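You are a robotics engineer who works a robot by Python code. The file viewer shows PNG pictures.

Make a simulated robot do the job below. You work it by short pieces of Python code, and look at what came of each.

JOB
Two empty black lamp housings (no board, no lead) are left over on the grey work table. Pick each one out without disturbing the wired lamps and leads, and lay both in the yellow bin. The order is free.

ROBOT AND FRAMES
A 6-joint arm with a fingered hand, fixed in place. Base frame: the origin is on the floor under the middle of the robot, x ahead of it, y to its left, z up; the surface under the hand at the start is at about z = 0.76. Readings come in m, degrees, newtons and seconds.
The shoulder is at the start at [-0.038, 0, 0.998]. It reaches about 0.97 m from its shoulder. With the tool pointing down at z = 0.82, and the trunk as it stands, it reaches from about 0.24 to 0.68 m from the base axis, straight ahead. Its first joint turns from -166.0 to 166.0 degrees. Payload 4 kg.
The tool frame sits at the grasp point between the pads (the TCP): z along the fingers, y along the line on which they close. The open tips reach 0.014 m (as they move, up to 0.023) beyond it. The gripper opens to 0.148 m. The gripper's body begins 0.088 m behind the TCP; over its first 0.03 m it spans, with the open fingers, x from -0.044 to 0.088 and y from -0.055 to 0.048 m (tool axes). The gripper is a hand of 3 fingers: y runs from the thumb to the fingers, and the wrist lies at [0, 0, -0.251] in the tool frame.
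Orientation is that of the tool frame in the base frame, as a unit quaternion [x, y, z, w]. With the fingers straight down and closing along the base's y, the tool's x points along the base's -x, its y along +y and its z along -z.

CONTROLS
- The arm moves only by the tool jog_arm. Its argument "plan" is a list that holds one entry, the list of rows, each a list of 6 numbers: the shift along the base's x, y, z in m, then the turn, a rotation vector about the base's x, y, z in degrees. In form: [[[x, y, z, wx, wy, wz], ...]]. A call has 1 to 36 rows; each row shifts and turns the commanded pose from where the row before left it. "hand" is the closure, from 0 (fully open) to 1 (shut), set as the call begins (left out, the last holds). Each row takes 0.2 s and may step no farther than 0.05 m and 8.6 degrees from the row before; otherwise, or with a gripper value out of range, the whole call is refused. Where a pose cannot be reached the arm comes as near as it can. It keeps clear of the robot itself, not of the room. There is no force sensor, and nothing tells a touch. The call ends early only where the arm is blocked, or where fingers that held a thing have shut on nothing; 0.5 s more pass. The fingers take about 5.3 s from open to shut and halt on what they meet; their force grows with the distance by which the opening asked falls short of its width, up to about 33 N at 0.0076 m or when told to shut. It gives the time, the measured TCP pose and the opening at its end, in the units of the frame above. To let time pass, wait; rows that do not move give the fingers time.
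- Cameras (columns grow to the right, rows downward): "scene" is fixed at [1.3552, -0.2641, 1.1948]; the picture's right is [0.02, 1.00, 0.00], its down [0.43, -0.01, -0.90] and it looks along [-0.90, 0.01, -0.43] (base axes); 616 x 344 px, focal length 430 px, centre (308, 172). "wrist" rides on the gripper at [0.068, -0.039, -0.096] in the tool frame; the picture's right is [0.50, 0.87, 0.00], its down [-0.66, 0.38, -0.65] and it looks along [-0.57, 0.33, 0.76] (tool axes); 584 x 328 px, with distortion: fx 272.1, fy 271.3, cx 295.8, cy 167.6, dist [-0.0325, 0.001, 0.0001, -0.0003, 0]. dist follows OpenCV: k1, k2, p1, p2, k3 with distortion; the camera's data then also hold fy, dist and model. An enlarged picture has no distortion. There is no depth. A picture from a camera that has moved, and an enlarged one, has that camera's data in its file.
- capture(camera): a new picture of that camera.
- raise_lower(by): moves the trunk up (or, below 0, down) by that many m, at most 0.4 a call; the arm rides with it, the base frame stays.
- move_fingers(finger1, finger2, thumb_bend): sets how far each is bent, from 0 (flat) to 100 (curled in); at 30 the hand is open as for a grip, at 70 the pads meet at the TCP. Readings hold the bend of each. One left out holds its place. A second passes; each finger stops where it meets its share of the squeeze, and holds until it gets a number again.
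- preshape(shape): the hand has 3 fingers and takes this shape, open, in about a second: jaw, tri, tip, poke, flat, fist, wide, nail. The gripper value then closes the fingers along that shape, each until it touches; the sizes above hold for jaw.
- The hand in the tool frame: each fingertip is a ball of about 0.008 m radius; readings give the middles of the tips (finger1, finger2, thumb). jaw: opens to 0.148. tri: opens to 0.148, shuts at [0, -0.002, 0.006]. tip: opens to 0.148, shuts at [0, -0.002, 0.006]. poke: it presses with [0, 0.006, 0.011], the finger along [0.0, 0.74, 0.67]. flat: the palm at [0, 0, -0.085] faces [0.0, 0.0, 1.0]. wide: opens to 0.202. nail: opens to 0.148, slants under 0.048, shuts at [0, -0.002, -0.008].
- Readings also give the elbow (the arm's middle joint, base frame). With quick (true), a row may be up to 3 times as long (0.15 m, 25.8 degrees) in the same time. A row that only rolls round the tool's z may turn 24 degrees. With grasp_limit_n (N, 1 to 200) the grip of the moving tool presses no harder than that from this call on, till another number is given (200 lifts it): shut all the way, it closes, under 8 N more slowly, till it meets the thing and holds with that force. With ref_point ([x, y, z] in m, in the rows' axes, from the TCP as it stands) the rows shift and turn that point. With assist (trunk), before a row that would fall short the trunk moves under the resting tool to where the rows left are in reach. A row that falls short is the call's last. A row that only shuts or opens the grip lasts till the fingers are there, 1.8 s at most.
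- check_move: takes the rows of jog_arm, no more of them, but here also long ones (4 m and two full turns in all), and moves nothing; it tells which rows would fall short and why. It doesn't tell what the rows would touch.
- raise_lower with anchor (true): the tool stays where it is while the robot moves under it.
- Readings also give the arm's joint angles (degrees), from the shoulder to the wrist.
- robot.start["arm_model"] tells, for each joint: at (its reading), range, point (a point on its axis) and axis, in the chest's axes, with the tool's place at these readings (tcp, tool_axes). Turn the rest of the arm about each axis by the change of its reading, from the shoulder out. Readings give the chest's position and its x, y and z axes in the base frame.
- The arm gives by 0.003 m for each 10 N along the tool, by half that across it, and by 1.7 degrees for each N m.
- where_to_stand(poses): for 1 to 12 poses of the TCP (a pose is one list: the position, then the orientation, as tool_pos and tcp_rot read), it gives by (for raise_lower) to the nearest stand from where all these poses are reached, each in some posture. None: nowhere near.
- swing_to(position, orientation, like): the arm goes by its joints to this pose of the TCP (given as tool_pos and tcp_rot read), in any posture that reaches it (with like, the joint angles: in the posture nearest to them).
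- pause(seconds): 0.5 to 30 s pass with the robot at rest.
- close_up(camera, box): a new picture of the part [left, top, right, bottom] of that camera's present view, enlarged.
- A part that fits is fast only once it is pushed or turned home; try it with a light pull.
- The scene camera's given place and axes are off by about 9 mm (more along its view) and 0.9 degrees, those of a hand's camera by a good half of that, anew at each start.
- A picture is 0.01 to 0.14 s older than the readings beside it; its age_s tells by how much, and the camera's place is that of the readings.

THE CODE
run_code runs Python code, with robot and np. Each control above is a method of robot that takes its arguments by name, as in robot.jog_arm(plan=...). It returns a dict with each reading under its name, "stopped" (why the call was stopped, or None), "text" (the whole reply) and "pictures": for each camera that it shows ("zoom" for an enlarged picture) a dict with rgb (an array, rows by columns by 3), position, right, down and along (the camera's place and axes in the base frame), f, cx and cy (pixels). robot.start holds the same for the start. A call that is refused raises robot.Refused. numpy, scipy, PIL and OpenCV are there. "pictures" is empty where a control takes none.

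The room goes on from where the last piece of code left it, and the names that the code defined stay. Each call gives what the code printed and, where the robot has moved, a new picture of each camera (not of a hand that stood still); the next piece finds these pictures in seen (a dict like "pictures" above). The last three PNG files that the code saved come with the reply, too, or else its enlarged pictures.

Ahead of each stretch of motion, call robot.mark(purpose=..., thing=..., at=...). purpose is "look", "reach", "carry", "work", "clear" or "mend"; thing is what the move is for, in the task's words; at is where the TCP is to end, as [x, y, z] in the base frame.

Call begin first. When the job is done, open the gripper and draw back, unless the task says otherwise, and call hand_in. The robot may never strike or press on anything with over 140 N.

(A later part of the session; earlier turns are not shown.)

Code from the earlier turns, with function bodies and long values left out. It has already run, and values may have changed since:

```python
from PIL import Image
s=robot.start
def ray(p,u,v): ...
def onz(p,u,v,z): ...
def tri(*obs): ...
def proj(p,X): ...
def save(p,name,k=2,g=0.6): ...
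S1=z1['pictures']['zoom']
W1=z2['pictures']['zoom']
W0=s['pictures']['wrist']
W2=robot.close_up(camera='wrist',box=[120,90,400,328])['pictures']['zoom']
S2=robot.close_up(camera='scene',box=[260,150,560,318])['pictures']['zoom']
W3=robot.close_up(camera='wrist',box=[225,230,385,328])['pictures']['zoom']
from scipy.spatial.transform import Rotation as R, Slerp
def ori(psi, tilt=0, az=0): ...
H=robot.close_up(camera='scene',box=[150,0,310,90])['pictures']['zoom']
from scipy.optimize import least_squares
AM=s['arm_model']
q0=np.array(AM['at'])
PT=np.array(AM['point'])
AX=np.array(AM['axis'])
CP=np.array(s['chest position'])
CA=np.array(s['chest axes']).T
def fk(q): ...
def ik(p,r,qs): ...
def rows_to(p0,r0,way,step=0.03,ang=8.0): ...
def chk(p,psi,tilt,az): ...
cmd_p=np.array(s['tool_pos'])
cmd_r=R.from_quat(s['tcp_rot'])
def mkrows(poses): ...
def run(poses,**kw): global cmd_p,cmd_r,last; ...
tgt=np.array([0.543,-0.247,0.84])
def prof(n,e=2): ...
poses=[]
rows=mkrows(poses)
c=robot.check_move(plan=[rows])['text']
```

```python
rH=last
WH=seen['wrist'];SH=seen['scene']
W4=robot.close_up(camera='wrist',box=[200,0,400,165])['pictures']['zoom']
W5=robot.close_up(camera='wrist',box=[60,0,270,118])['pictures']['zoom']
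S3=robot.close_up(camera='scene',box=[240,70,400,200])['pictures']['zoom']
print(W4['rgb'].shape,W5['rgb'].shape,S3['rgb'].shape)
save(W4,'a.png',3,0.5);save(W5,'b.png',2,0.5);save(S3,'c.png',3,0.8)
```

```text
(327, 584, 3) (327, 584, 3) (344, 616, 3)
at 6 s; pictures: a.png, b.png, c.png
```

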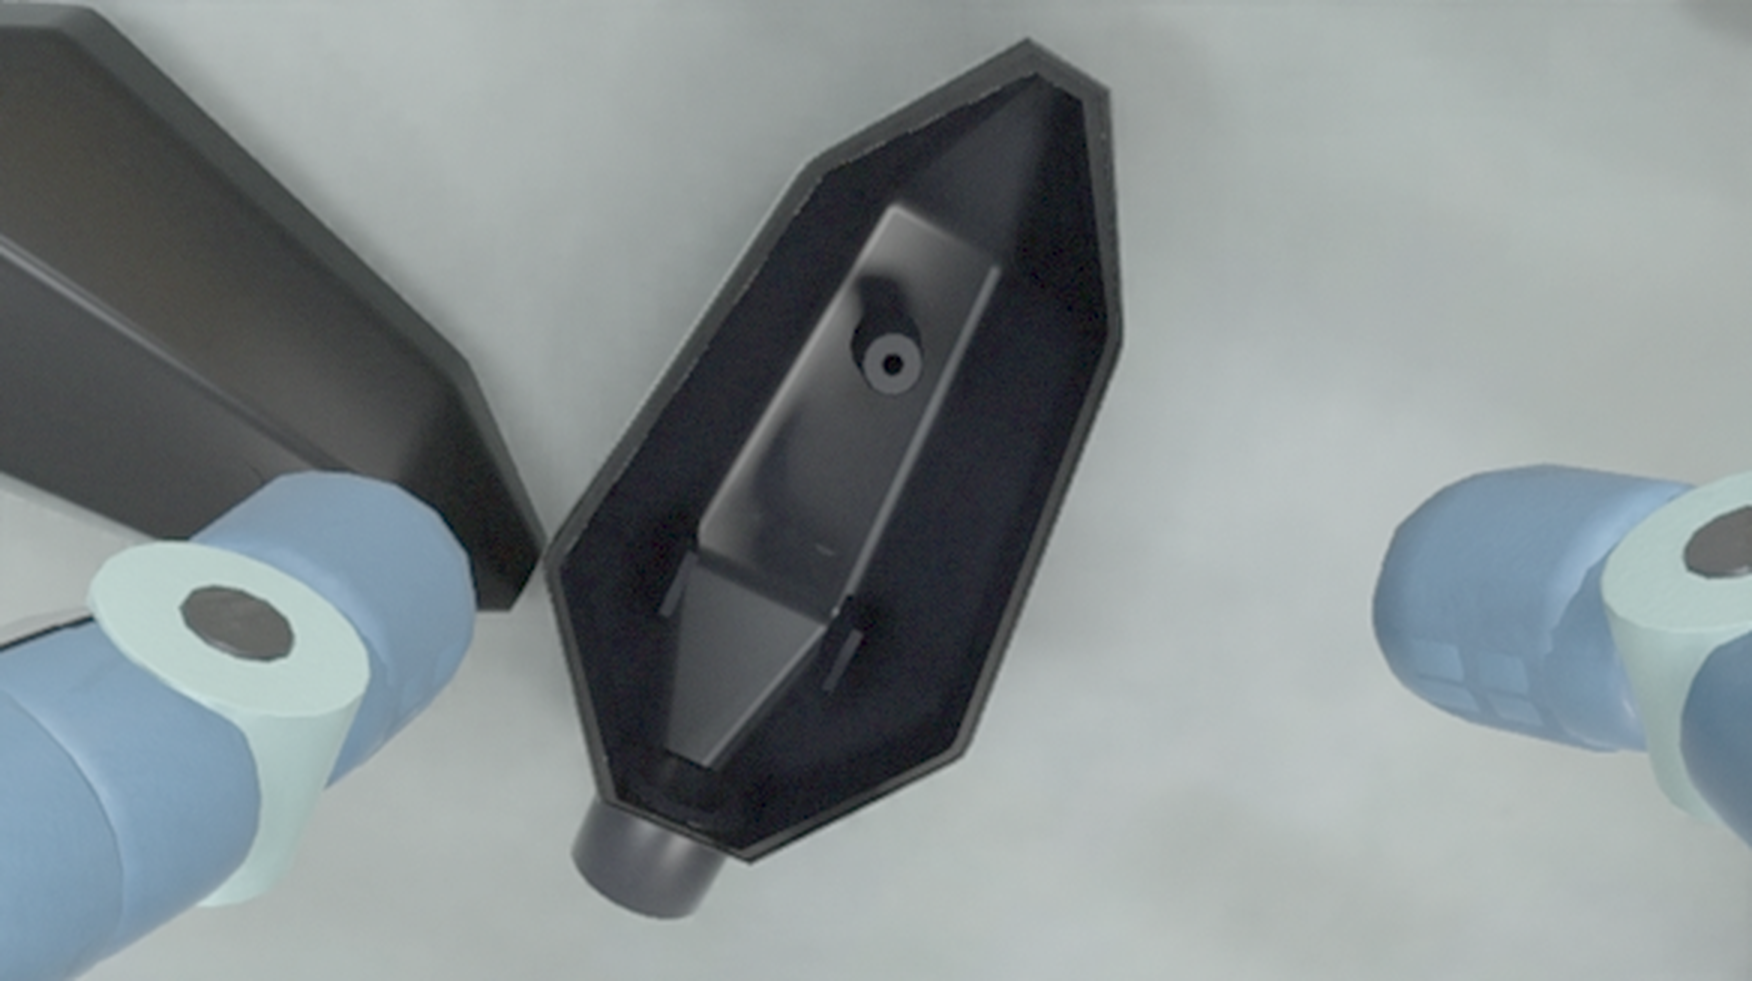

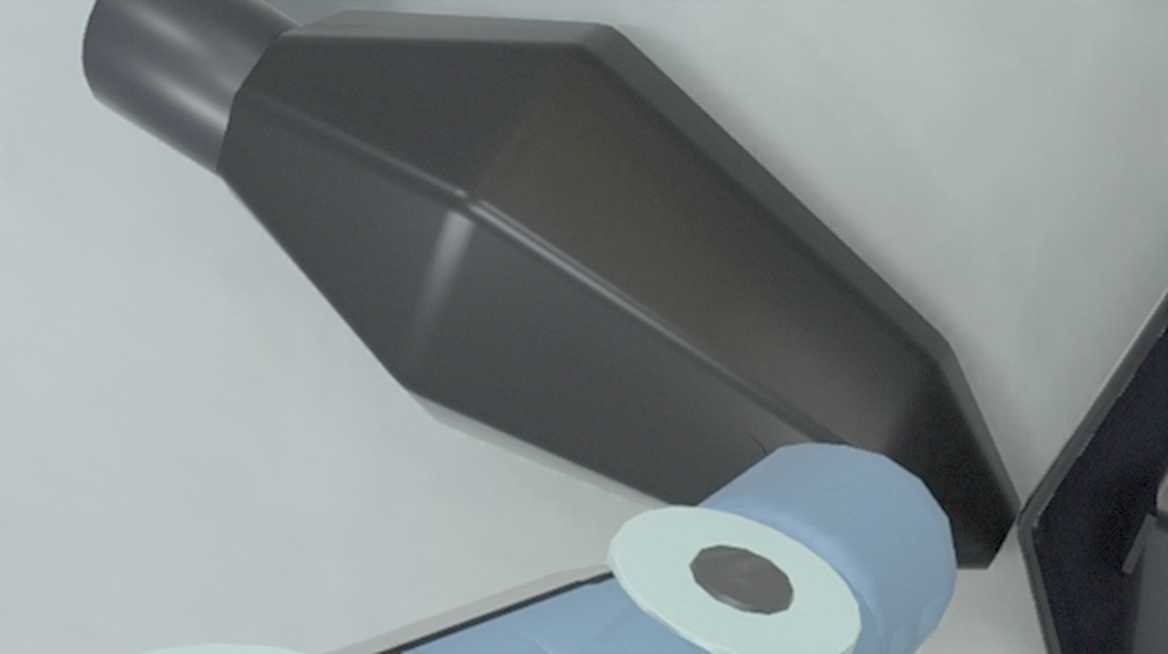

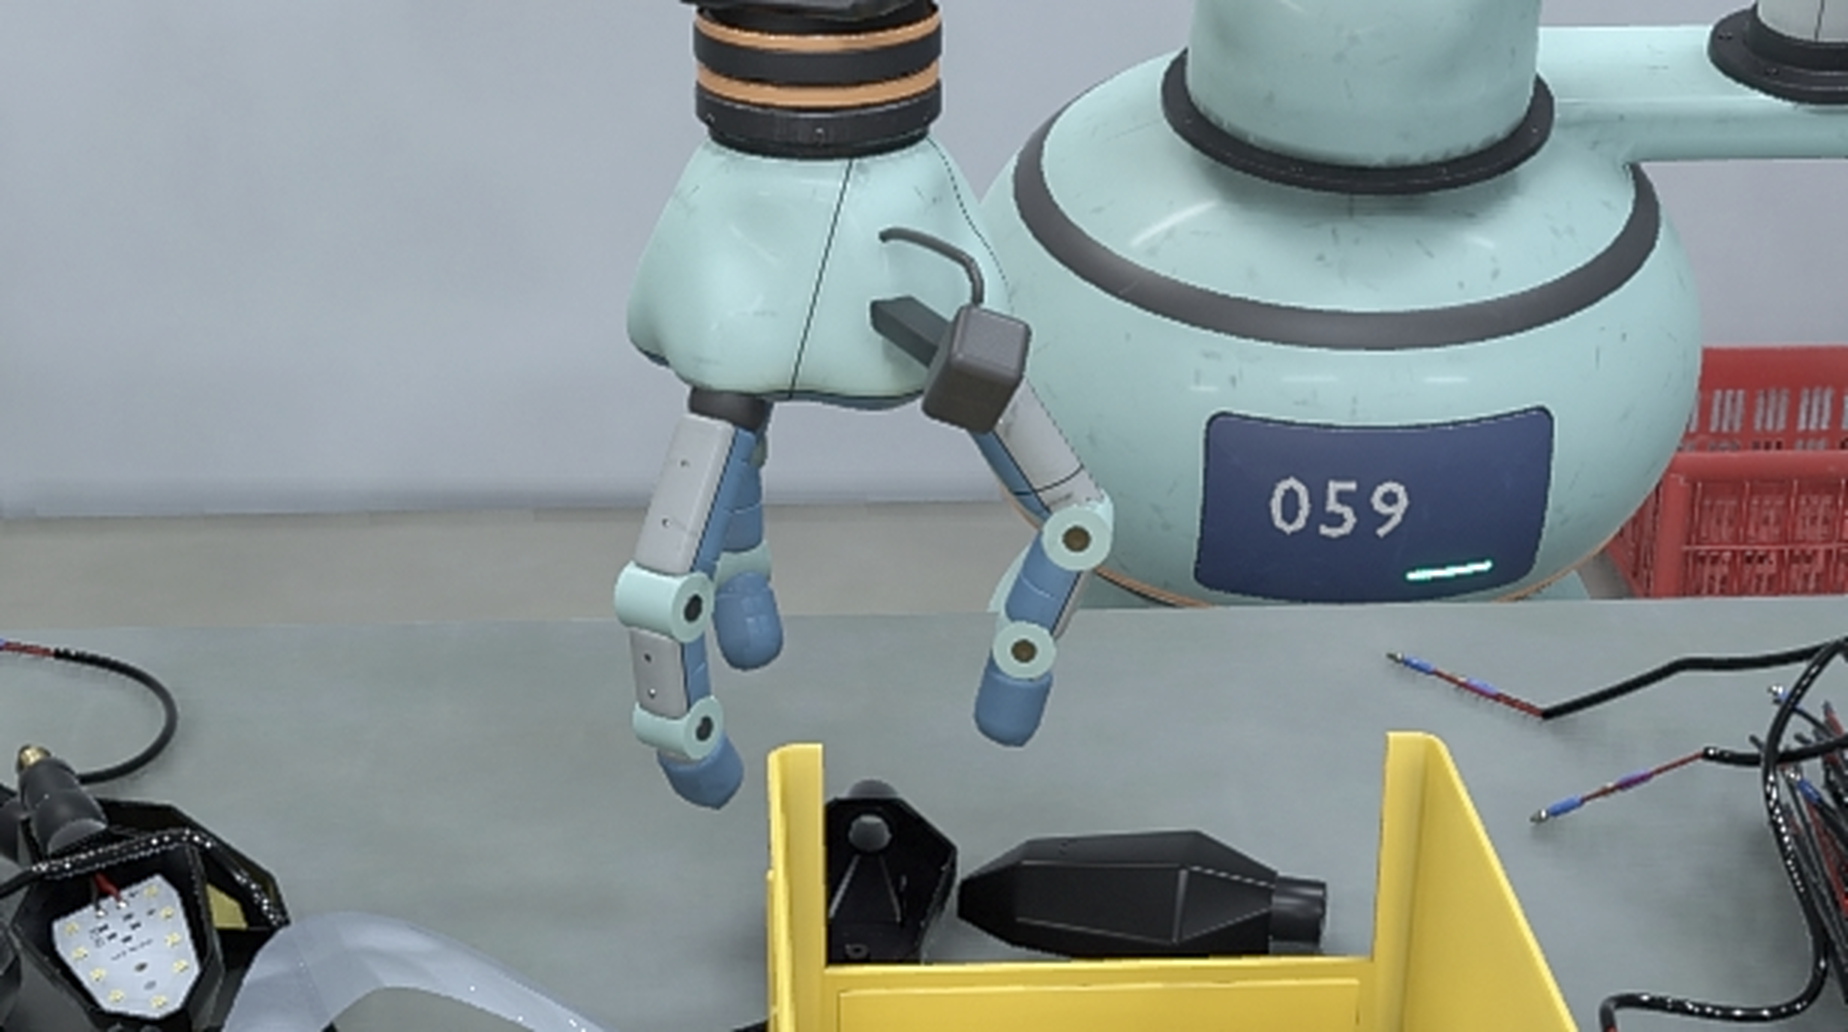

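```python
T0=(np.array(s['tool_pos']),R.from_quat(s['tcp_rot']));TH=(np.array(rH['tool_pos']),R.from_quat(rH['tcp_rot']))
views={'S1':(S1,None,2),'S2':(S2,None,2),'S3':(S3,None,3),'H':(H,None,2),'W0':(W0,T0,1),'W1':(W1,T0,2),'W2':(W2,T0,3),'W3':(W3,T0,2),'WH':(WH,TH,1),'W4':(W4,TH,3),'W5':(W5,TH,2)}
obs={'A boss':{'S1':(324,408),'W1':(358,331),'W4':(892,363)},
'A wide+':{'S1':(453,279),'W1':(549,362),'W4':(546,566)},
'A col+':{'S1':(385,212),'W1':(571,286),'W4':(602,800)},
'A col-':{'S1':(296,211),'W1':(503,252),'W4':(750,862)},
'A wide-':{'W1':(360,271),'W4':(965,757)},
'A mid-':{'W1':(256,375),'W4':(1123,345)},
'A tip-':{'W1':(254,428),'W4':(1109,90)},
'A tip+':{'W1':(280,441),'W4':(1029,39)},
'A mid+':{'W1':(380,432),'W4':(808,163)},
'B top+col':{'S1':(748,299),'W1':(738,476),'W5':(468,200)},
'B top-col':{'S1':(765,253),'W1':(824,433),'W5':(405,388)},
'B top-tip':{'S1':(548,265),'W1':(678,325)},
'B top+tip':{'S1':(535,295),'W1':(622,355)},
'B wall+wide':{'S1':(738,398),'W5':(578,45)},
'B wall+mid':{'S1':(530,368),'W5':(935,360)},
'B rim+mid':{'S1':(527,400),'W5':(950,343)},
'post-':{'S2':(194,57),'W3':(443,487)},'post+':{'S2':(487,51),'W3':(840,587)},
'low-':{'S2':(196,172),'W3':(448,286)},'low+':{'S2':(478,167),'W3':(811,389)},
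'lead end':{'S1':(1012,27),'W2':(1608,533),'WH':(48,191)},
}
def tips(r): return np.array(r['tool_pos'])+R.from_quat(r['tcp_rot']).apply(np.array(r['fingertips']))
t0=tips(s);tH=tips(rH)
known=[(t0[0],'H',(771,490)),(t0[1],'H',(727,590)),(t0[2],'H',(354,542)),(tH[0],'S3',(710,775)),(tH[1],'S3',(750,637)),(tH[2],'S3',(1010,712)),
(t0[0],'W0',(490,62)),(t0[1],'W0',(304,243)),(t0[2],'W0',(127,62)),(tH[0],'WH',(408,100)),(tH[1],'WH',(305,211)),(tH[2],'WH',(210,99))]
def corr(p,T,c):
    q=dict(p)
    if T is None: dp=c[:3];dr=R.from_rotvec(c[3:6])
    else: dp=T[1].apply(c[6:9]);dr=R.from_rotvec(T[1].apply(c[9:12]))
    q['position']=p['position']+dp
    for k in('right','down','along'):q[k]=dr.apply(p[k])
    return q
def ba():
    names=list(obs)
    X0=[tri(*[(views[v][0],uv[0]/views[v][2],uv[1]/views[v][2]) for v,uv in obs[n].items()])[0] for n in names]
    def f(x):
        c=x[:12];cv={v:corr(p,T,c) for v,(p,T,k) in views.items()};res=[]
        def e(X,v,uv,sg):
            k=views[v][2];o,d=ray(cv[v],uv[0]/k,uv[1]/k);res.extend(np.cross(X-o,d)/sg)
        for i,n in enumerate(names):
            for v,uv in obs[n].items(): e(x[12+3*i:15+3*i],v,uv,0.0006)
        for X,v,uv in known: e(X,v,uv,0.0012)
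        res.extend(c/np.r_[[.007]*3,[.01]*3,[.003]*3,[.006]*3])
        return np.array(res)
    o=least_squares(f,np.r_[np.zeros(12),np.ravel(X0)],loss='soft_l1',x_scale=0.01)
    print('cam',o.x[:12],'rms',np.sqrt(np.mean(o.fun**2)),np.abs(o.fun).max())
    return o.x[:12],{n:o.x[12+3*i:15+3*i] for i,n in enumerate(names)}
cal,PTS=ba()
for n,X in PTS.items():print(n,X)
def V(v): return corr(views[v][0],views[v][1],cal)
def vz(v,u,w,z): k=views[v][2];return onz(V(v),u/k,w/k,z)
```

```text
cam [ 0.0017  0.0009 -0.0009 -0.0091  0.0002 -0.0101 -0.0016 -0.0041 -0.0039
  0.0022  0.0009  0.0018] rms 3.0224074290409795 26.34403661873434
A boss [ 0.5626 -0.2394  0.7717]
A wide+ [ 0.5352 -0.2115  0.7875]
A col+ [ 0.5108 -0.2247  0.7908]
A col- [ 0.509  -0.2432  0.791 ]
A wide- [ 0.5305 -0.2617  0.7879]
A mid- [ 0.5759 -0.2581  0.7816]
A tip- [ 0.5948 -0.2468  0.7791]
A tip+ [ 0.596  -0.2387  0.7789]
A mid+ [ 0.5796 -0.2235  0.7814]
B top+col [ 0.5475 -0.1511  0.7871]
B top-col [ 0.5256 -0.1452  0.7872]
B top-tip [ 0.5175 -0.1902  0.7815]
B top+tip [ 0.5314 -0.1941  0.7814]
B wall+wide [ 0.5618 -0.155   0.772 ]
B wall+mid [ 0.5431 -0.1961  0.7702]
B rim+mid [ 0.5425 -0.1966  0.7624]
post- [ 0.6783 -0.2507  0.8842]
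post+ [ 0.678  -0.1257  0.8848]
low- [ 0.6793 -0.2507  0.8294]
low+ [ 0.6789 -0.1265  0.8292]
lead end [ 0.446  -0.0938  0.8044]
at 6 s; pictures: none, as the robot has not moved
```

```python
obs.pop('lead end')
cal,PTS=ba()
for n,X in PTS.items():print(n,X)
zt=0.761
Brim={'wide+':vz('W5',610,25,zt),'mid+':vz('W5',950,343,zt),'tip+':vz('W5',1020,505,zt),'tip-':vz('W1',612,220,zt),'mid-':vz('W1',697,229,zt),'wide-':vz('W1',848,307,zt),'col+':vz('W5',345,11,zt)}
for k,v in Brim.items():print(k,v)
zb=PTS['post-'][2]
print([vz('S2',u,v,zb) for u,v in ((168,58),(510,51),(655,357),(178,373))])
print('inner',[vz('S2',u,v,zb) for u,v in ((175,61),(505,56),(646,357),(187,368))])
print('foot',vz('W3',416,92,.76),vz('W3',800,197,.76),vz('S2',300,662,.76))
print('floor inside',vz('S2',485,295,.763),vz('S2',200,303,.763),vz('S2',510,358,.763))
# knuckles of the thumb from the scene picture, in the thumb's plane
n=TH[1].apply([1,0,0])
for nm,(u,v) in {'k1':(1077,539),'k2':(1023,651)}.items():
    o,d=ray(V('S3'),u/3,v/3);X=o+d*((TH[0]+0.01*n-o)@n)/(d@n);print(nm,TH[1].inv().apply(X-TH[0]))
for nm,a,b in [('k1',(1077,539),(104,139)),('k2',(1023,651),(191,104))]:
    X,e=tri((V('S3'),a[0]/3,a[1]/3),(V('WH'),*b));print(nm,TH[1].inv().apply(X-TH[0]),e)
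n=T0[1].apply([-1,0,0])
for nm,(u,v) in {'k1':(381,374),'k2':(354,479),'base':(462,232)}.items():
    o,d=ray(V('H'),u/2,v/2);X=o+d*((T0[0]+0.01*n-o)@n)/(d@n);print('open',nm,T0[1].inv().apply(X-T0[0]))
```

```text
cam [ 0.0037 -0.0002  0.0041 -0.0108 -0.0042 -0.0123 -0.0018 -0.004  -0.0037
  0.0046  0.0004 -0.0009] rms 0.37042997186060317 1.827115300367018
A boss [ 0.5623 -0.2393  0.7711]
A wide+ [ 0.5348 -0.2113  0.7868]
A col+ [ 0.5105 -0.2246  0.7902]
A col- [ 0.5088 -0.2431  0.7904]
A wide- [ 0.5302 -0.2616  0.7874]
A mid- [ 0.5757 -0.2579  0.7812]
A tip- [ 0.5946 -0.2466  0.7786]
A tip+ [ 0.5957 -0.2385  0.7783]
A mid+ [ 0.5792 -0.2233  0.7808]
B top+col [ 0.547  -0.1507  0.7862]
B top-col [ 0.525  -0.1448  0.7862]
B top-tip [ 0.5173 -0.1899  0.7806]
B top+tip [ 0.5312 -0.1938  0.7805]
B wall+wide [ 0.561  -0.1544  0.7708]
B wall+mid [ 0.5423 -0.1958  0.769 ]
B rim+mid [ 0.5417 -0.1963  0.7611]
post- [ 0.6769 -0.2507  0.8841]
post+ [ 0.677  -0.125   0.8843]
low- [ 0.6785 -0.2506  0.8291]
low+ [ 0.6782 -0.1259  0.8285]
wide+ [ 0.5612 -0.1544  0.761 ]
mid+ [ 0.5417 -0.1966  0.761 ]
tip+ [ 0.5242 -0.2102  0.761 ]
tip- [ 0.5141 -0.2059  0.761 ]
mid- [ 0.5072 -0.1884  0.761 ]
wide- [ 0.5105 -0.143   0.761 ]
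col+ [ 0.5518 -0.1277  0.761 ]
[array([ 0.6772, -0.2617,  0.8841]), array([ 0.6775, -0.1154,  0.8841]), array([ 0.9066, -0.1131,  0.8841]), array([ 0.9088, -0.2615,  0.8841])]
inner [array([ 0.6804, -0.2588,  0.8841]), array([ 0.6825, -0.1185,  0.8841]), array([ 0.9064, -0.1159,  0.8841]), array([ 0.9062, -0.2586,  0.8841])]
foot [ 0.6933 -0.2571  0.76  ] [ 0.6824 -0.1173  0.76  ] [ 0.9033 -0.2216  0.76  ]
floor inside [ 0.6803 -0.1193  0.763 ] [ 0.6812 -0.2494  0.763 ] [ 0.7306 -0.1173  0.763 ]
k1 [ 0.01   -0.0654 -0.0461]
k2 [ 0.01   -0.0524 -0.0151]
k1 [ 0.0084 -0.0653 -0.0455] [2.9566515771319135e-05, 2.9566515771311898e-05]
k2 [ 0.0079 -0.0524 -0.0143] [0.00015952352259486382, 0.00015952352259488543]
open k1 [-0.01   -0.066  -0.0471]
open k2 [-0.01   -0.078  -0.0159]
open base [-0.01   -0.0371 -0.0879]
at 6 s; pictures: none, as the robot has not moved
```

```python
from PIL import ImageDraw
PA=np.array([PTS['A '+k][:2] for k in ('col+','wide+','mid+','tip+','tip-','mid-','wide-','col-')])
PB=np.array([Brim[k][:2] for k in ('col+','wide+','mid+','tip+','tip-','mid-','wide-')]+[[0.5338,-0.1229]])
def dpoly(P,x):
    best=(9,None,None)
    for i in range(len(P)):
        a,b=P[i],P[(i+1)%len(P)];t=np.clip((x-a)@(b-a)/((b-a)@(b-a)),0,1);c=a+t*(b-a);d=np.linalg.norm(x-c)
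        if d<best[0]:best=(d,c,(i,round(float(t),2)))
    return best
def dirs(psi): return [np.array([np.cos(np.radians(a+psi)),np.sin(np.radians(a+psi))]) for a in (150,30,270)]
def contacts(P,c,psi,rb=0.0085):
    out=[]
    for d in dirs(psi):
        r=0.08
        for _ in range(200):
            e=dpoly(P,c+r*d)[0]-rb
            if e<1e-7 or r<0:break
            r-=e
        out.append((r,)+dpoly(P,c+r*d)[1:])
    return out
def centre(P,c0,psi):
    o=least_squares(lambda c:np.diff([a[0] for a in contacts(P,c,psi)]),c0,diff_step=1e-3,x_scale=0.01);return o.x
im=Image.new('RGB',(1500,900),'white');dr=ImageDraw.Draw(im)
for j,psi in enumerate((-182,-188,-194)):
    c=centre(PA,np.array([0.547,-0.247]),psi);cs=contacts(PA,c,psi)
    print(psi,c,[(round(a[0],4),a[2]) for a in cs],'pregap A',[round(dpoly(PA,c+0.0485*d)[0]-0.0085,4) for d in dirs(psi)],'B',[round(dpoly(PB,c+0.0485*d)[0]-0.0085,4) for d in dirs(psi)])
    f=lambda p:(250+j*500+(p[0]-0.55)*3800,450-(p[1]+0.2)*3800)
    for P in(PA,PB):dr.polygon([f(p) for p in P],outline='black')
    for d,a in zip(dirs(psi),cs):
        for r,col in((0.0485,'blue'),(a[0],'red')):
            u,v=f(c+r*d);dr.ellipse([u-32,v-32,u+32,v+32],outline=col)
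        b=c+a[0]*d;dr.line([f(b),f(b+(a[1]-b)*8)],fill='green')
im.save('a.png')
```

```text
-182 [ 0.5503 -0.2443] [(np.float64(0.0373), (4, 0.9)), (np.float64(0.0373), (6, 0.34)), (np.float64(0.0373), (1, 0.33))] pregap A [np.float64(0.01), np.float64(0.0105), np.float64(0.0109)] B [np.float64(0.08), np.float64(0.0508), np.float64(0.0006)]
-188 [ 0.5466 -0.2437] [(np.float64(0.0369), (5, 0.01)), (np.float64(0.0369), (6, 0.57)), (np.float64(0.0369), (1, 0.33))] pregap A [np.float64(0.0096), np.float64(0.0103), np.float64(0.0115)] B [np.float64(0.0788), np.float64(0.0479), np.float64(0.0018)]
-194 [ 0.5408 -0.2418] [(np.float64(0.0364), (5, 0.21)), (np.float64(0.0364), (6, 0.88)), (np.float64(0.0364), (1, 0.28))] pregap A [np.float64(0.0091), np.float64(0.0104), np.float64(0.0121)] B [np.float64(0.0748), np.float64(0.0447), np.float64(0.0007)]
at 6 s; pictures: a.png
```

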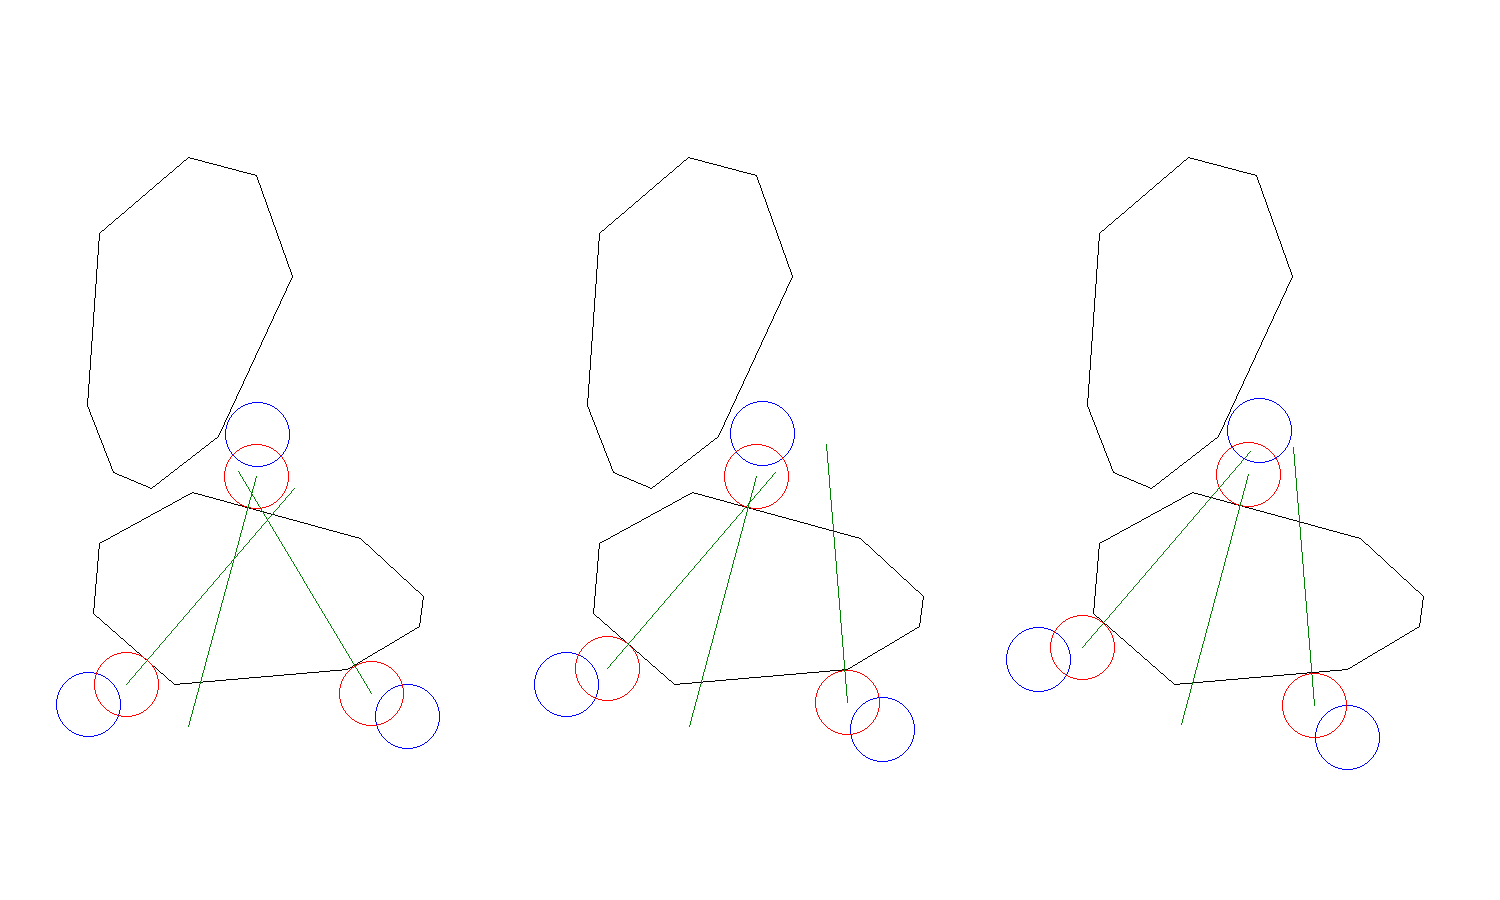

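```python
cmd_p=np.array(rH['tool_pos'])
tgt=np.array([0.551,-0.2445,0.781]);poses=[]
for u in prof(6):
    uxy=min(1,u*1.8)
    poses.append((cmd_p+(tgt-cmd_p)*np.array([uxy,uxy,u]),ori(-188+6*uxy)))
robot.mark(purpose='reach',thing='empty black lamp housing (open side up)',at=[float(v) for v in tgt])
rA=run(poses,hand=0.515)
```

```text
time: 7.1
tool_pos: [0.5517, -0.2446, 0.7797]
tcp_rot: [1.0, -0.02, 0.0, 0.001]
finger_gap: 0.0707
shape: jaw
bend: [51.0, 51.0, 51.0]
fingertips: [[0.0379, 0.022, 0.0057], [-0.0377, 0.0223, 0.0053], [-0.0002, -0.0425, 0.0056]]
joint angles: [23.1, 43.8, 0.0, 68.5, 5.2, 57.3, 66.6]
elbow: [0.2698, -0.1139, 1.1859]
joints allow a turn about the tool's z of: [100.0, -230.0]
trunk travel left (down, up): [-0.148, 0.169]
chest position: [-0.0658, -0.0004, 1.0043]
chest axes: [[0.9804, 0.0, -0.1969], [0.0, 1.0, 0.0], [0.1969, 0.0, 0.9804]]
stopped None cmd [ 0.551  -0.2445  0.781 ]
at 7 s; pictures: scene, wrist
```

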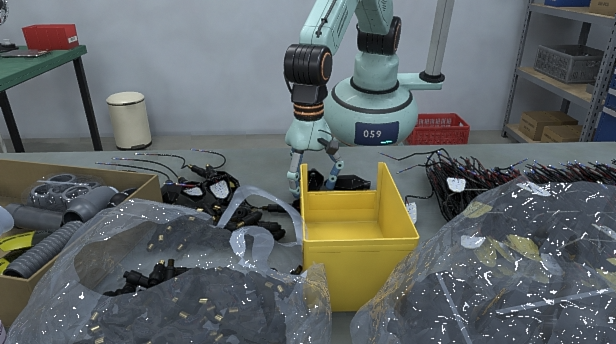

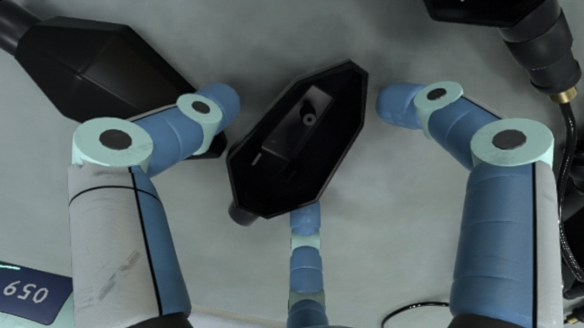

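```python
WA=seen['wrist'];TA=(np.array(rA['tool_pos']),R.from_quat(rA['tcp_rot']))
rG=run([(cmd_p,cmd_r)],hand=1.0,grasp_limit_n=10)
```

```text
time: 8.6
tool_pos: [0.5516, -0.2447, 0.7797]
tcp_rot: [1.0, -0.02, 0.0, 0.001]
finger_gap: 0.0369
shape: jaw
bend: [67.0, 67.0, 61.0]
fingertips: [[0.0149, 0.0082, 0.0015], [-0.0146, 0.0084, 0.0004], [0.0, -0.0183, 0.0023]]
joint angles: [23.1, 43.8, 0.0, 68.6, 5.2, 57.3, 66.6]
elbow: [0.2698, -0.1139, 1.1859]
joints allow a turn about the tool's z of: [100.0, -230.0]
trunk travel left (down, up): [-0.148, 0.169]
chest position: [-0.0658, -0.0004, 1.0043]
chest axes: [[0.9804, 0.0, -0.1969], [0.0, 1.0, 0.0], [0.1969, 0.0, 0.9804]]
stopped None cmd [ 0.551  -0.2445  0.781 ]
at 9 s; pictures: scene, wrist
```

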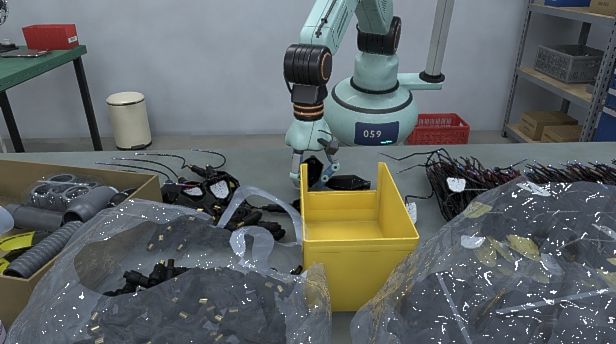

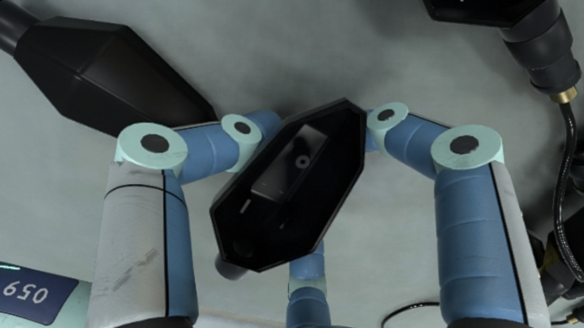

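```python
c=robot.capture(camera='wrist');print(c['text'])
W6=robot.close_up(camera='wrist',box=[130,80,470,300])['pictures']['zoom']
S4=robot.close_up(camera='scene',box=[265,135,365,200])['pictures']['zoom']
save(W6,'a.png',3,0.5);save(S4,'b.png',3,0.55)
```

```text
taken
at 9 s; pictures: a.png, b.png
```

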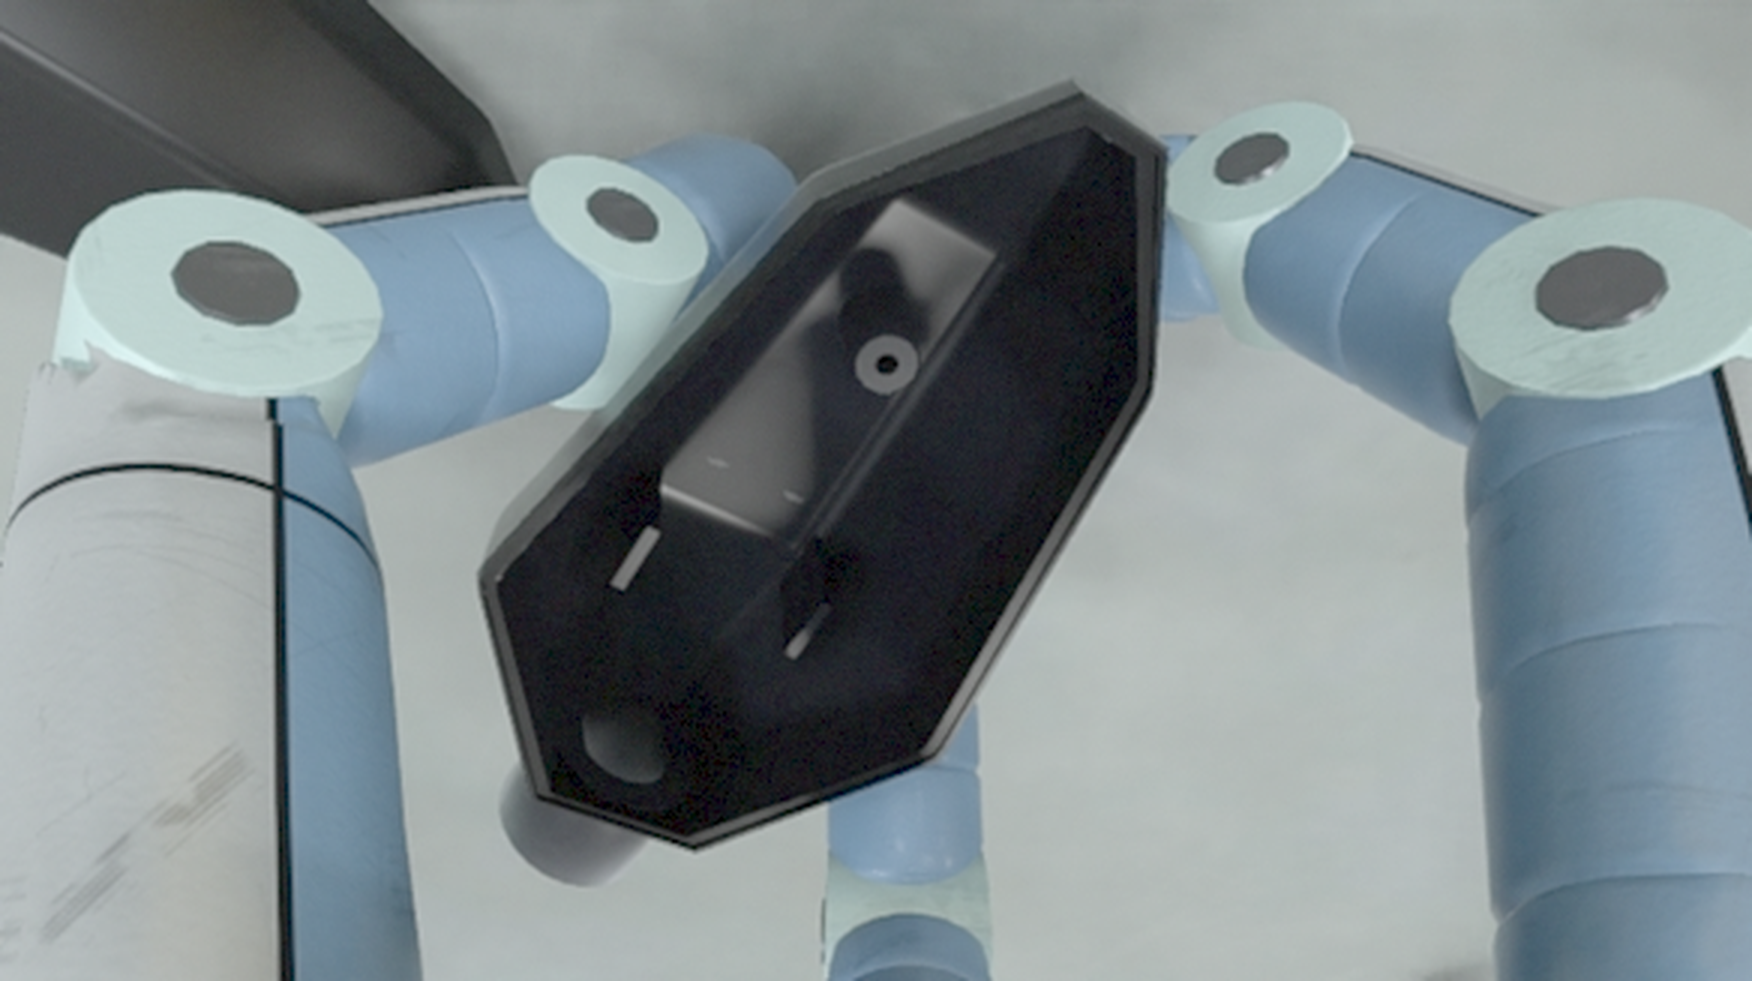

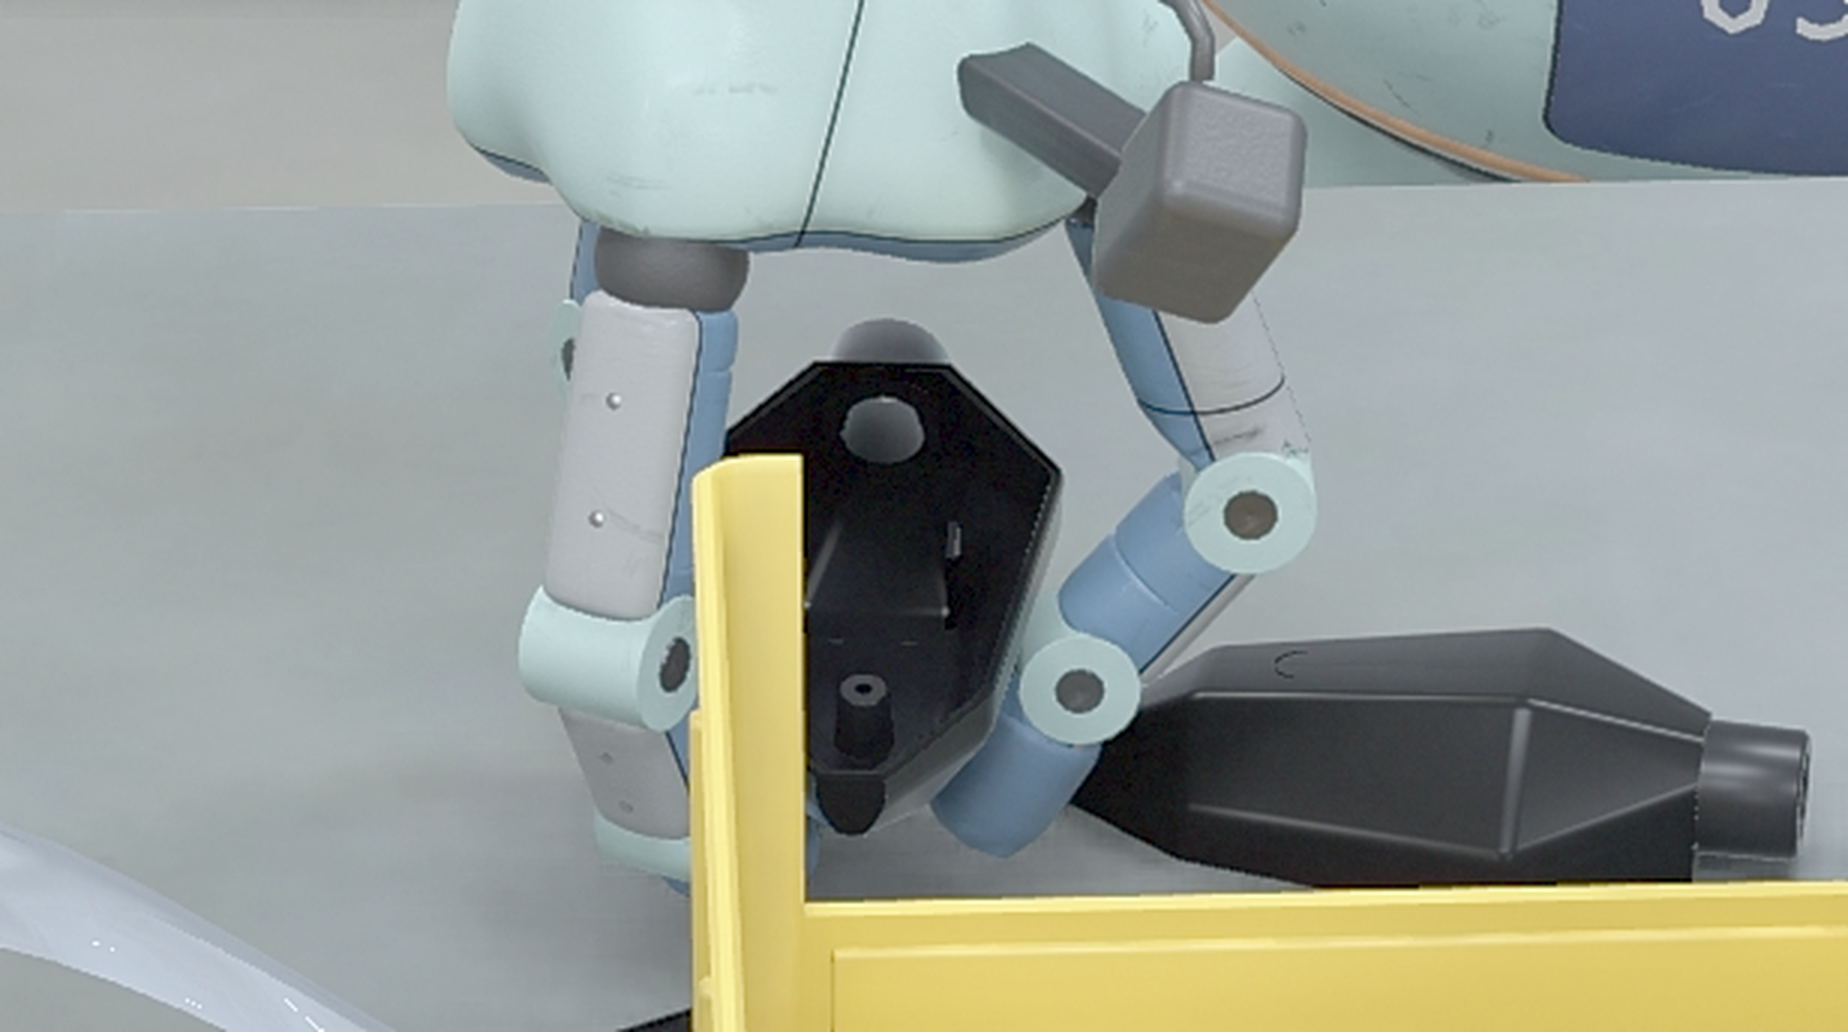

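```python
TG=(np.array(rG['tool_pos']),R.from_quat(rG['tcp_rot']))
views.update({'W6':(W6,TG,3),'S4':(S4,None,3),'WA':(WA,TA,1)})
ob={'A boss':[('W6',886,364),('S4',863,688)],'A wide+':[('W6',481,583),('S4',1061,470)],'A col+':[('W6',537,797),('S4',951,363)],'A col-':[('W6',695,851),('S4',815,362)],'A wide-':[('W6',935,762)],'A mid-':[('W6',1153,395)],'A tip-':[('W6',1165,155)],'A tip+':[('W6',1080,92)],'A mid+':[('W6',812,203)]}
cA=np.mean([PTS[k] for k in ob],0)
def fitpose(ob,x0=np.zeros(6)):
    def f(x):
        res=[]
        for k,l in ob.items():
            X=R.from_rotvec(x[3:]).apply(PTS[k]-cA)+cA+x[:3]
            for v,u,w in l:
                kk=views[v][2];o,d=ray(V(v),u/kk,w/kk);res.extend(np.cross(X-o,d)*1000)
        return res
    o=least_squares(f,x0);return o.x,np.abs(o.fun).max()
xA,e=fitpose(ob);print(xA[:3],np.degrees(xA[3:]),e)
Atool={k:TG[1].inv().apply(R.from_rotvec(xA[3:]).apply(PTS[k]-cA)+cA+xA[:3]-TG[0]) for k in ob}
for k,v in Atool.items():print(k,v)
def thumbpt(v,u,w):
    T=views[v][1];k=views[v][2];n=T[1].apply([1,0,0]);o,d=ray(V(v),u/k,w/k);X=o+d*((T[0]+0.0082*n-o)@n)/(d@n);return T[1].inv().apply(X-T[0])
print(thumbpt('WA',116,138),thumbpt('WA',201,106),thumbpt('W6',236,283),thumbpt('W6',622,214))
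def chk2(p,r):
    return robot.check_move(plan=[mkrows([(np.array(p),r)])])['text'].split('\nfingertips')[0]
for x,t in [(0.77,24),(0.77,27),(0.77,30),(0.80,30),(0.80,33),(0.80,36),(0.82,30),(0.82,36),(0.82,39),(0.82,42)]:
    q,e=ik(np.array([x,-0.175,0.80]),ori(-240,t),np.array([20,40,0,60,0,60,130]))
    print(x,t,q.round(0),round(e,1),chk2([x,-0.175,0.80],ori(-240,t)))
```

```text
[-0.0046  0.0003  0.0235] [0.8582 5.553  1.1205] 1.5493218089307759
A boss [ 0.0047 -0.0061 -0.0142]
A wide+ [-0.0228 -0.0323 -0.033 ]
A col+ [-0.0458 -0.0175 -0.0385]
A col- [-0.0464  0.0011 -0.0385]
A wide- [-0.0243  0.0182 -0.0331]
A mid- [ 0.02    0.0117 -0.0226]
A tip- [ 0.0379 -0.0008 -0.0184]
A tip+ [ 0.0385 -0.0089 -0.0182]
A mid+ [ 0.0215 -0.023  -0.0225]
[ 0.0082 -0.0654 -0.0435] [ 0.0082 -0.0511 -0.0127] [ 0.0082 -0.0569 -0.0399] [ 0.0082 -0.0348 -0.0141]
0.77 24 [ 14.  71.   0.  12.   9.  63. 134.] 1.1 would fall short: row 1 (row 1: the arm is stretched; short by 0.006 m and 1.0 degrees; the last pose is in reach with the trunk moved by -0.05 m; with assist the robot looks for a place from which the rows are in reach)
0.77 27 [ 15.  62.   0.  30.  12.  50. 131.] 0.0 every row is in reach
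0.77 30 [ 15.  59.   0.  39.  14.  42. 128.] 0.0 every row is in reach
0.8 30 [ 14.  72.   0.  12.  11.  55. 133.] 4.0 would fall short: row 1 (row 1: the arm is stretched; short by 0.021 m and 5.0 degrees; the last pose is in reach with the trunk moved by 0.15 m; with assist the robot looks for a place from which the rows are in reach)
0.8 33 [ 14.  68.   0.  22.  13.  48. 131.] 0.0 every row is in reach
0.8 36 [ 15.  62.   0.  34.  17.  39. 126.] 0.0 every row is in reach
0.82 30 [ 14.  72.   0.  12.  11.  51. 133.] 13.0 would fall short: row 1 (row 1: the arm is stretched; short by 0.066 m and 15.0 degrees; no clear posture reaches the last pose from here; it does with the tool turned by [-7.0, -29.0, -4.0] degrees about the base axes; with assist the robot looks for a place from which the rows are in reach)
0.82 36 [ 14.  73.   0.  12.  14.  48. 131.] 3.0 would fall short: row 1 (row 1: the arm is stretched; short by 0.016 m and 3.0 degrees; the last pose is in reach with the trunk moved by -0.1 m; with assist the robot looks for a place from which the rows are in reach)
0.82 39 [ 14.  68.   0.  24.  17.  40. 128.] 0.0 every row is in reach
0.82 42 [ 14.  64.   0.  34.  22.  32. 122.] 0.0 every row is in reach
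at 9 s; pictures: scene, wrist
```

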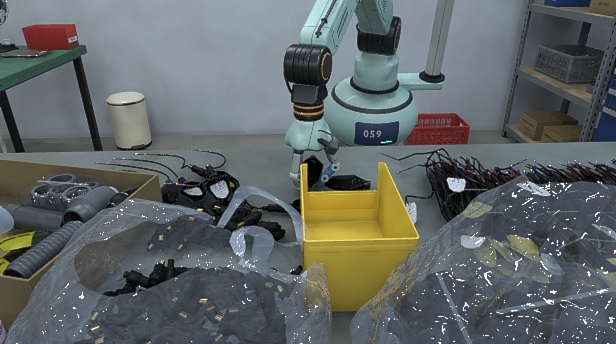

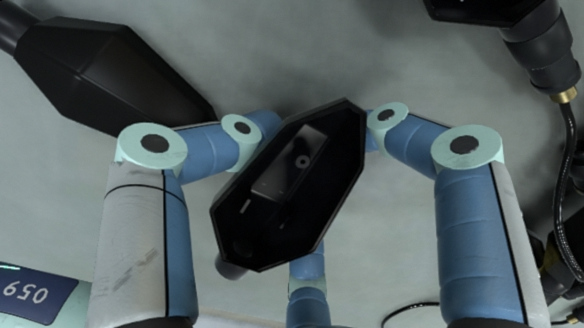

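```python
r=robot.pause(seconds=2);print(r['text'])
W7=robot.close_up(camera='wrist',box=[130,80,470,300])['pictures']['zoom']
save(W7,'a.png',3,0.5)
```

```text
time: 10.6
tool_pos: [0.5516, -0.2447, 0.7797]
tcp_rot: [1.0, -0.02, 0.0, 0.001]
finger_gap: 0.0172
shape: jaw
bend: [74.0, 68.0, 65.0]
fingertips: [[0.0007, -0.0002, 0.002], [-0.0115, 0.0075, 0.0041], [0.0001, -0.0142, 0.0044]]
joint angles: [23.1, 43.8, 0.0, 68.6, 5.2, 57.3, 66.6]
elbow: [0.2698, -0.1139, 1.1859]
trunk travel left (down, up): [-0.148, 0.169]
chest position: [-0.0658, -0.0004, 1.0043]
chest axes: [[0.9804, 0.0, -0.1969], [0.0, 1.0, 0.0], [0.1969, 0.0, 0.9804]]
at 11 s; pictures: scene, wrist, a.png
```

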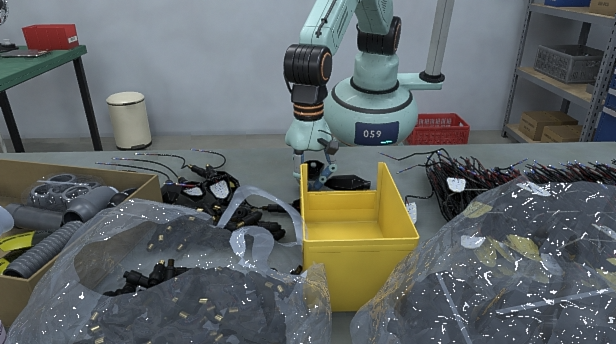

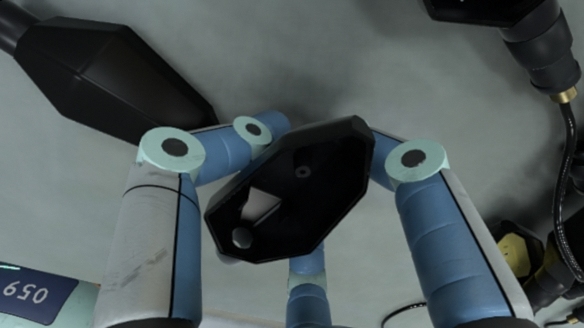

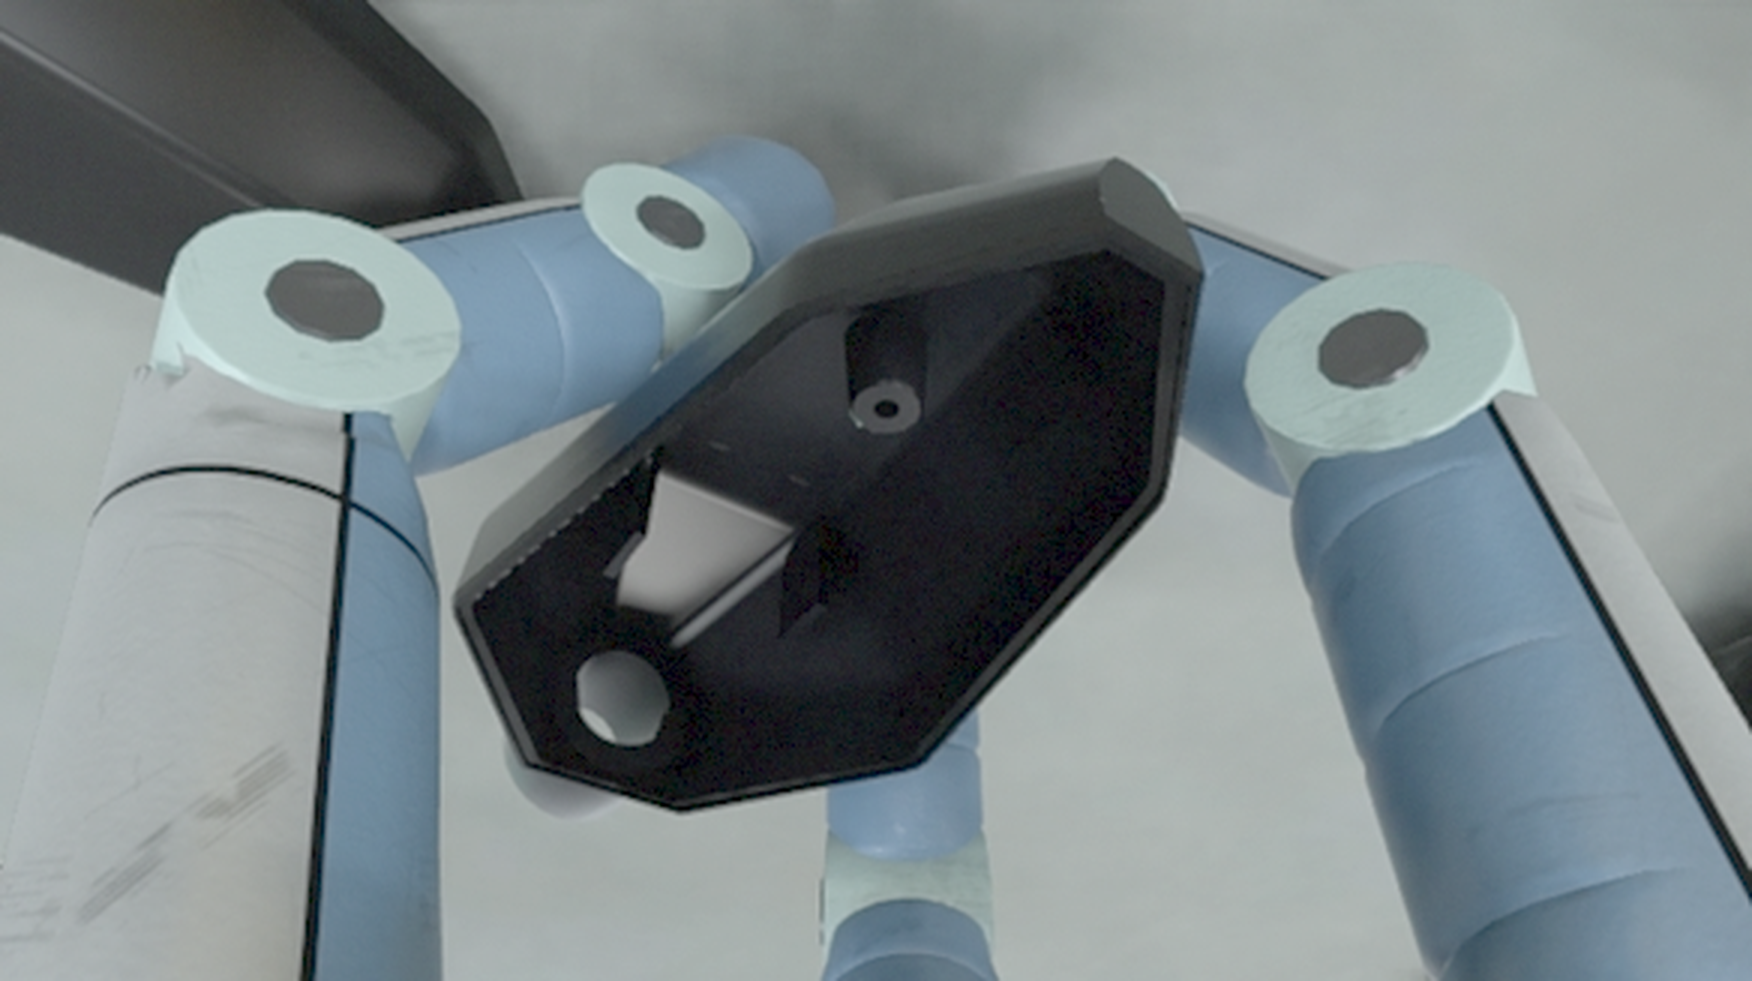

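```python
robot.mark(purpose='mend',thing='empty black lamp housing (open side up)',at=[0.551,-0.2445,0.787])
rO=run([(cmd_p,cmd_r)]*3,hand=0.50)
W8=robot.close_up(camera='wrist',box=[130,40,470,260])['pictures']['zoom']
S5=robot.close_up(camera='scene',box=[265,135,365,200])['pictures']['zoom']
save(W8,'a.png',3,0.5);save(S5,'b.png',3,0.55)
```

```text
time: 12.3
tool_pos: [0.5515, -0.2447, 0.7798]
tcp_rot: [1.0, -0.02, 0.0, 0.001]
finger_gap: 0.0737
shape: jaw
bend: [50.0, 50.0, 50.0]
fingertips: [[0.0381, 0.0221, 0.0053], [-0.0387, 0.0222, 0.0064], [-0.0001, -0.045, 0.0068]]
joint angles: [23.1, 43.8, 0.0, 68.6, 5.2, 57.3, 66.6]
elbow: [0.2698, -0.1139, 1.1859]
joints allow a turn about the tool's z of: [100.0, -230.0]
trunk travel left (down, up): [-0.148, 0.169]
chest position: [-0.0658, -0.0004, 1.0043]
chest axes: [[0.9804, 0.0, -0.1969], [0.0, 1.0, 0.0], [0.1969, 0.0, 0.9804]]
stopped None cmd [ 0.551  -0.2445  0.781 ]
at 12 s; pictures: scene, wrist, a.png, b.png
```

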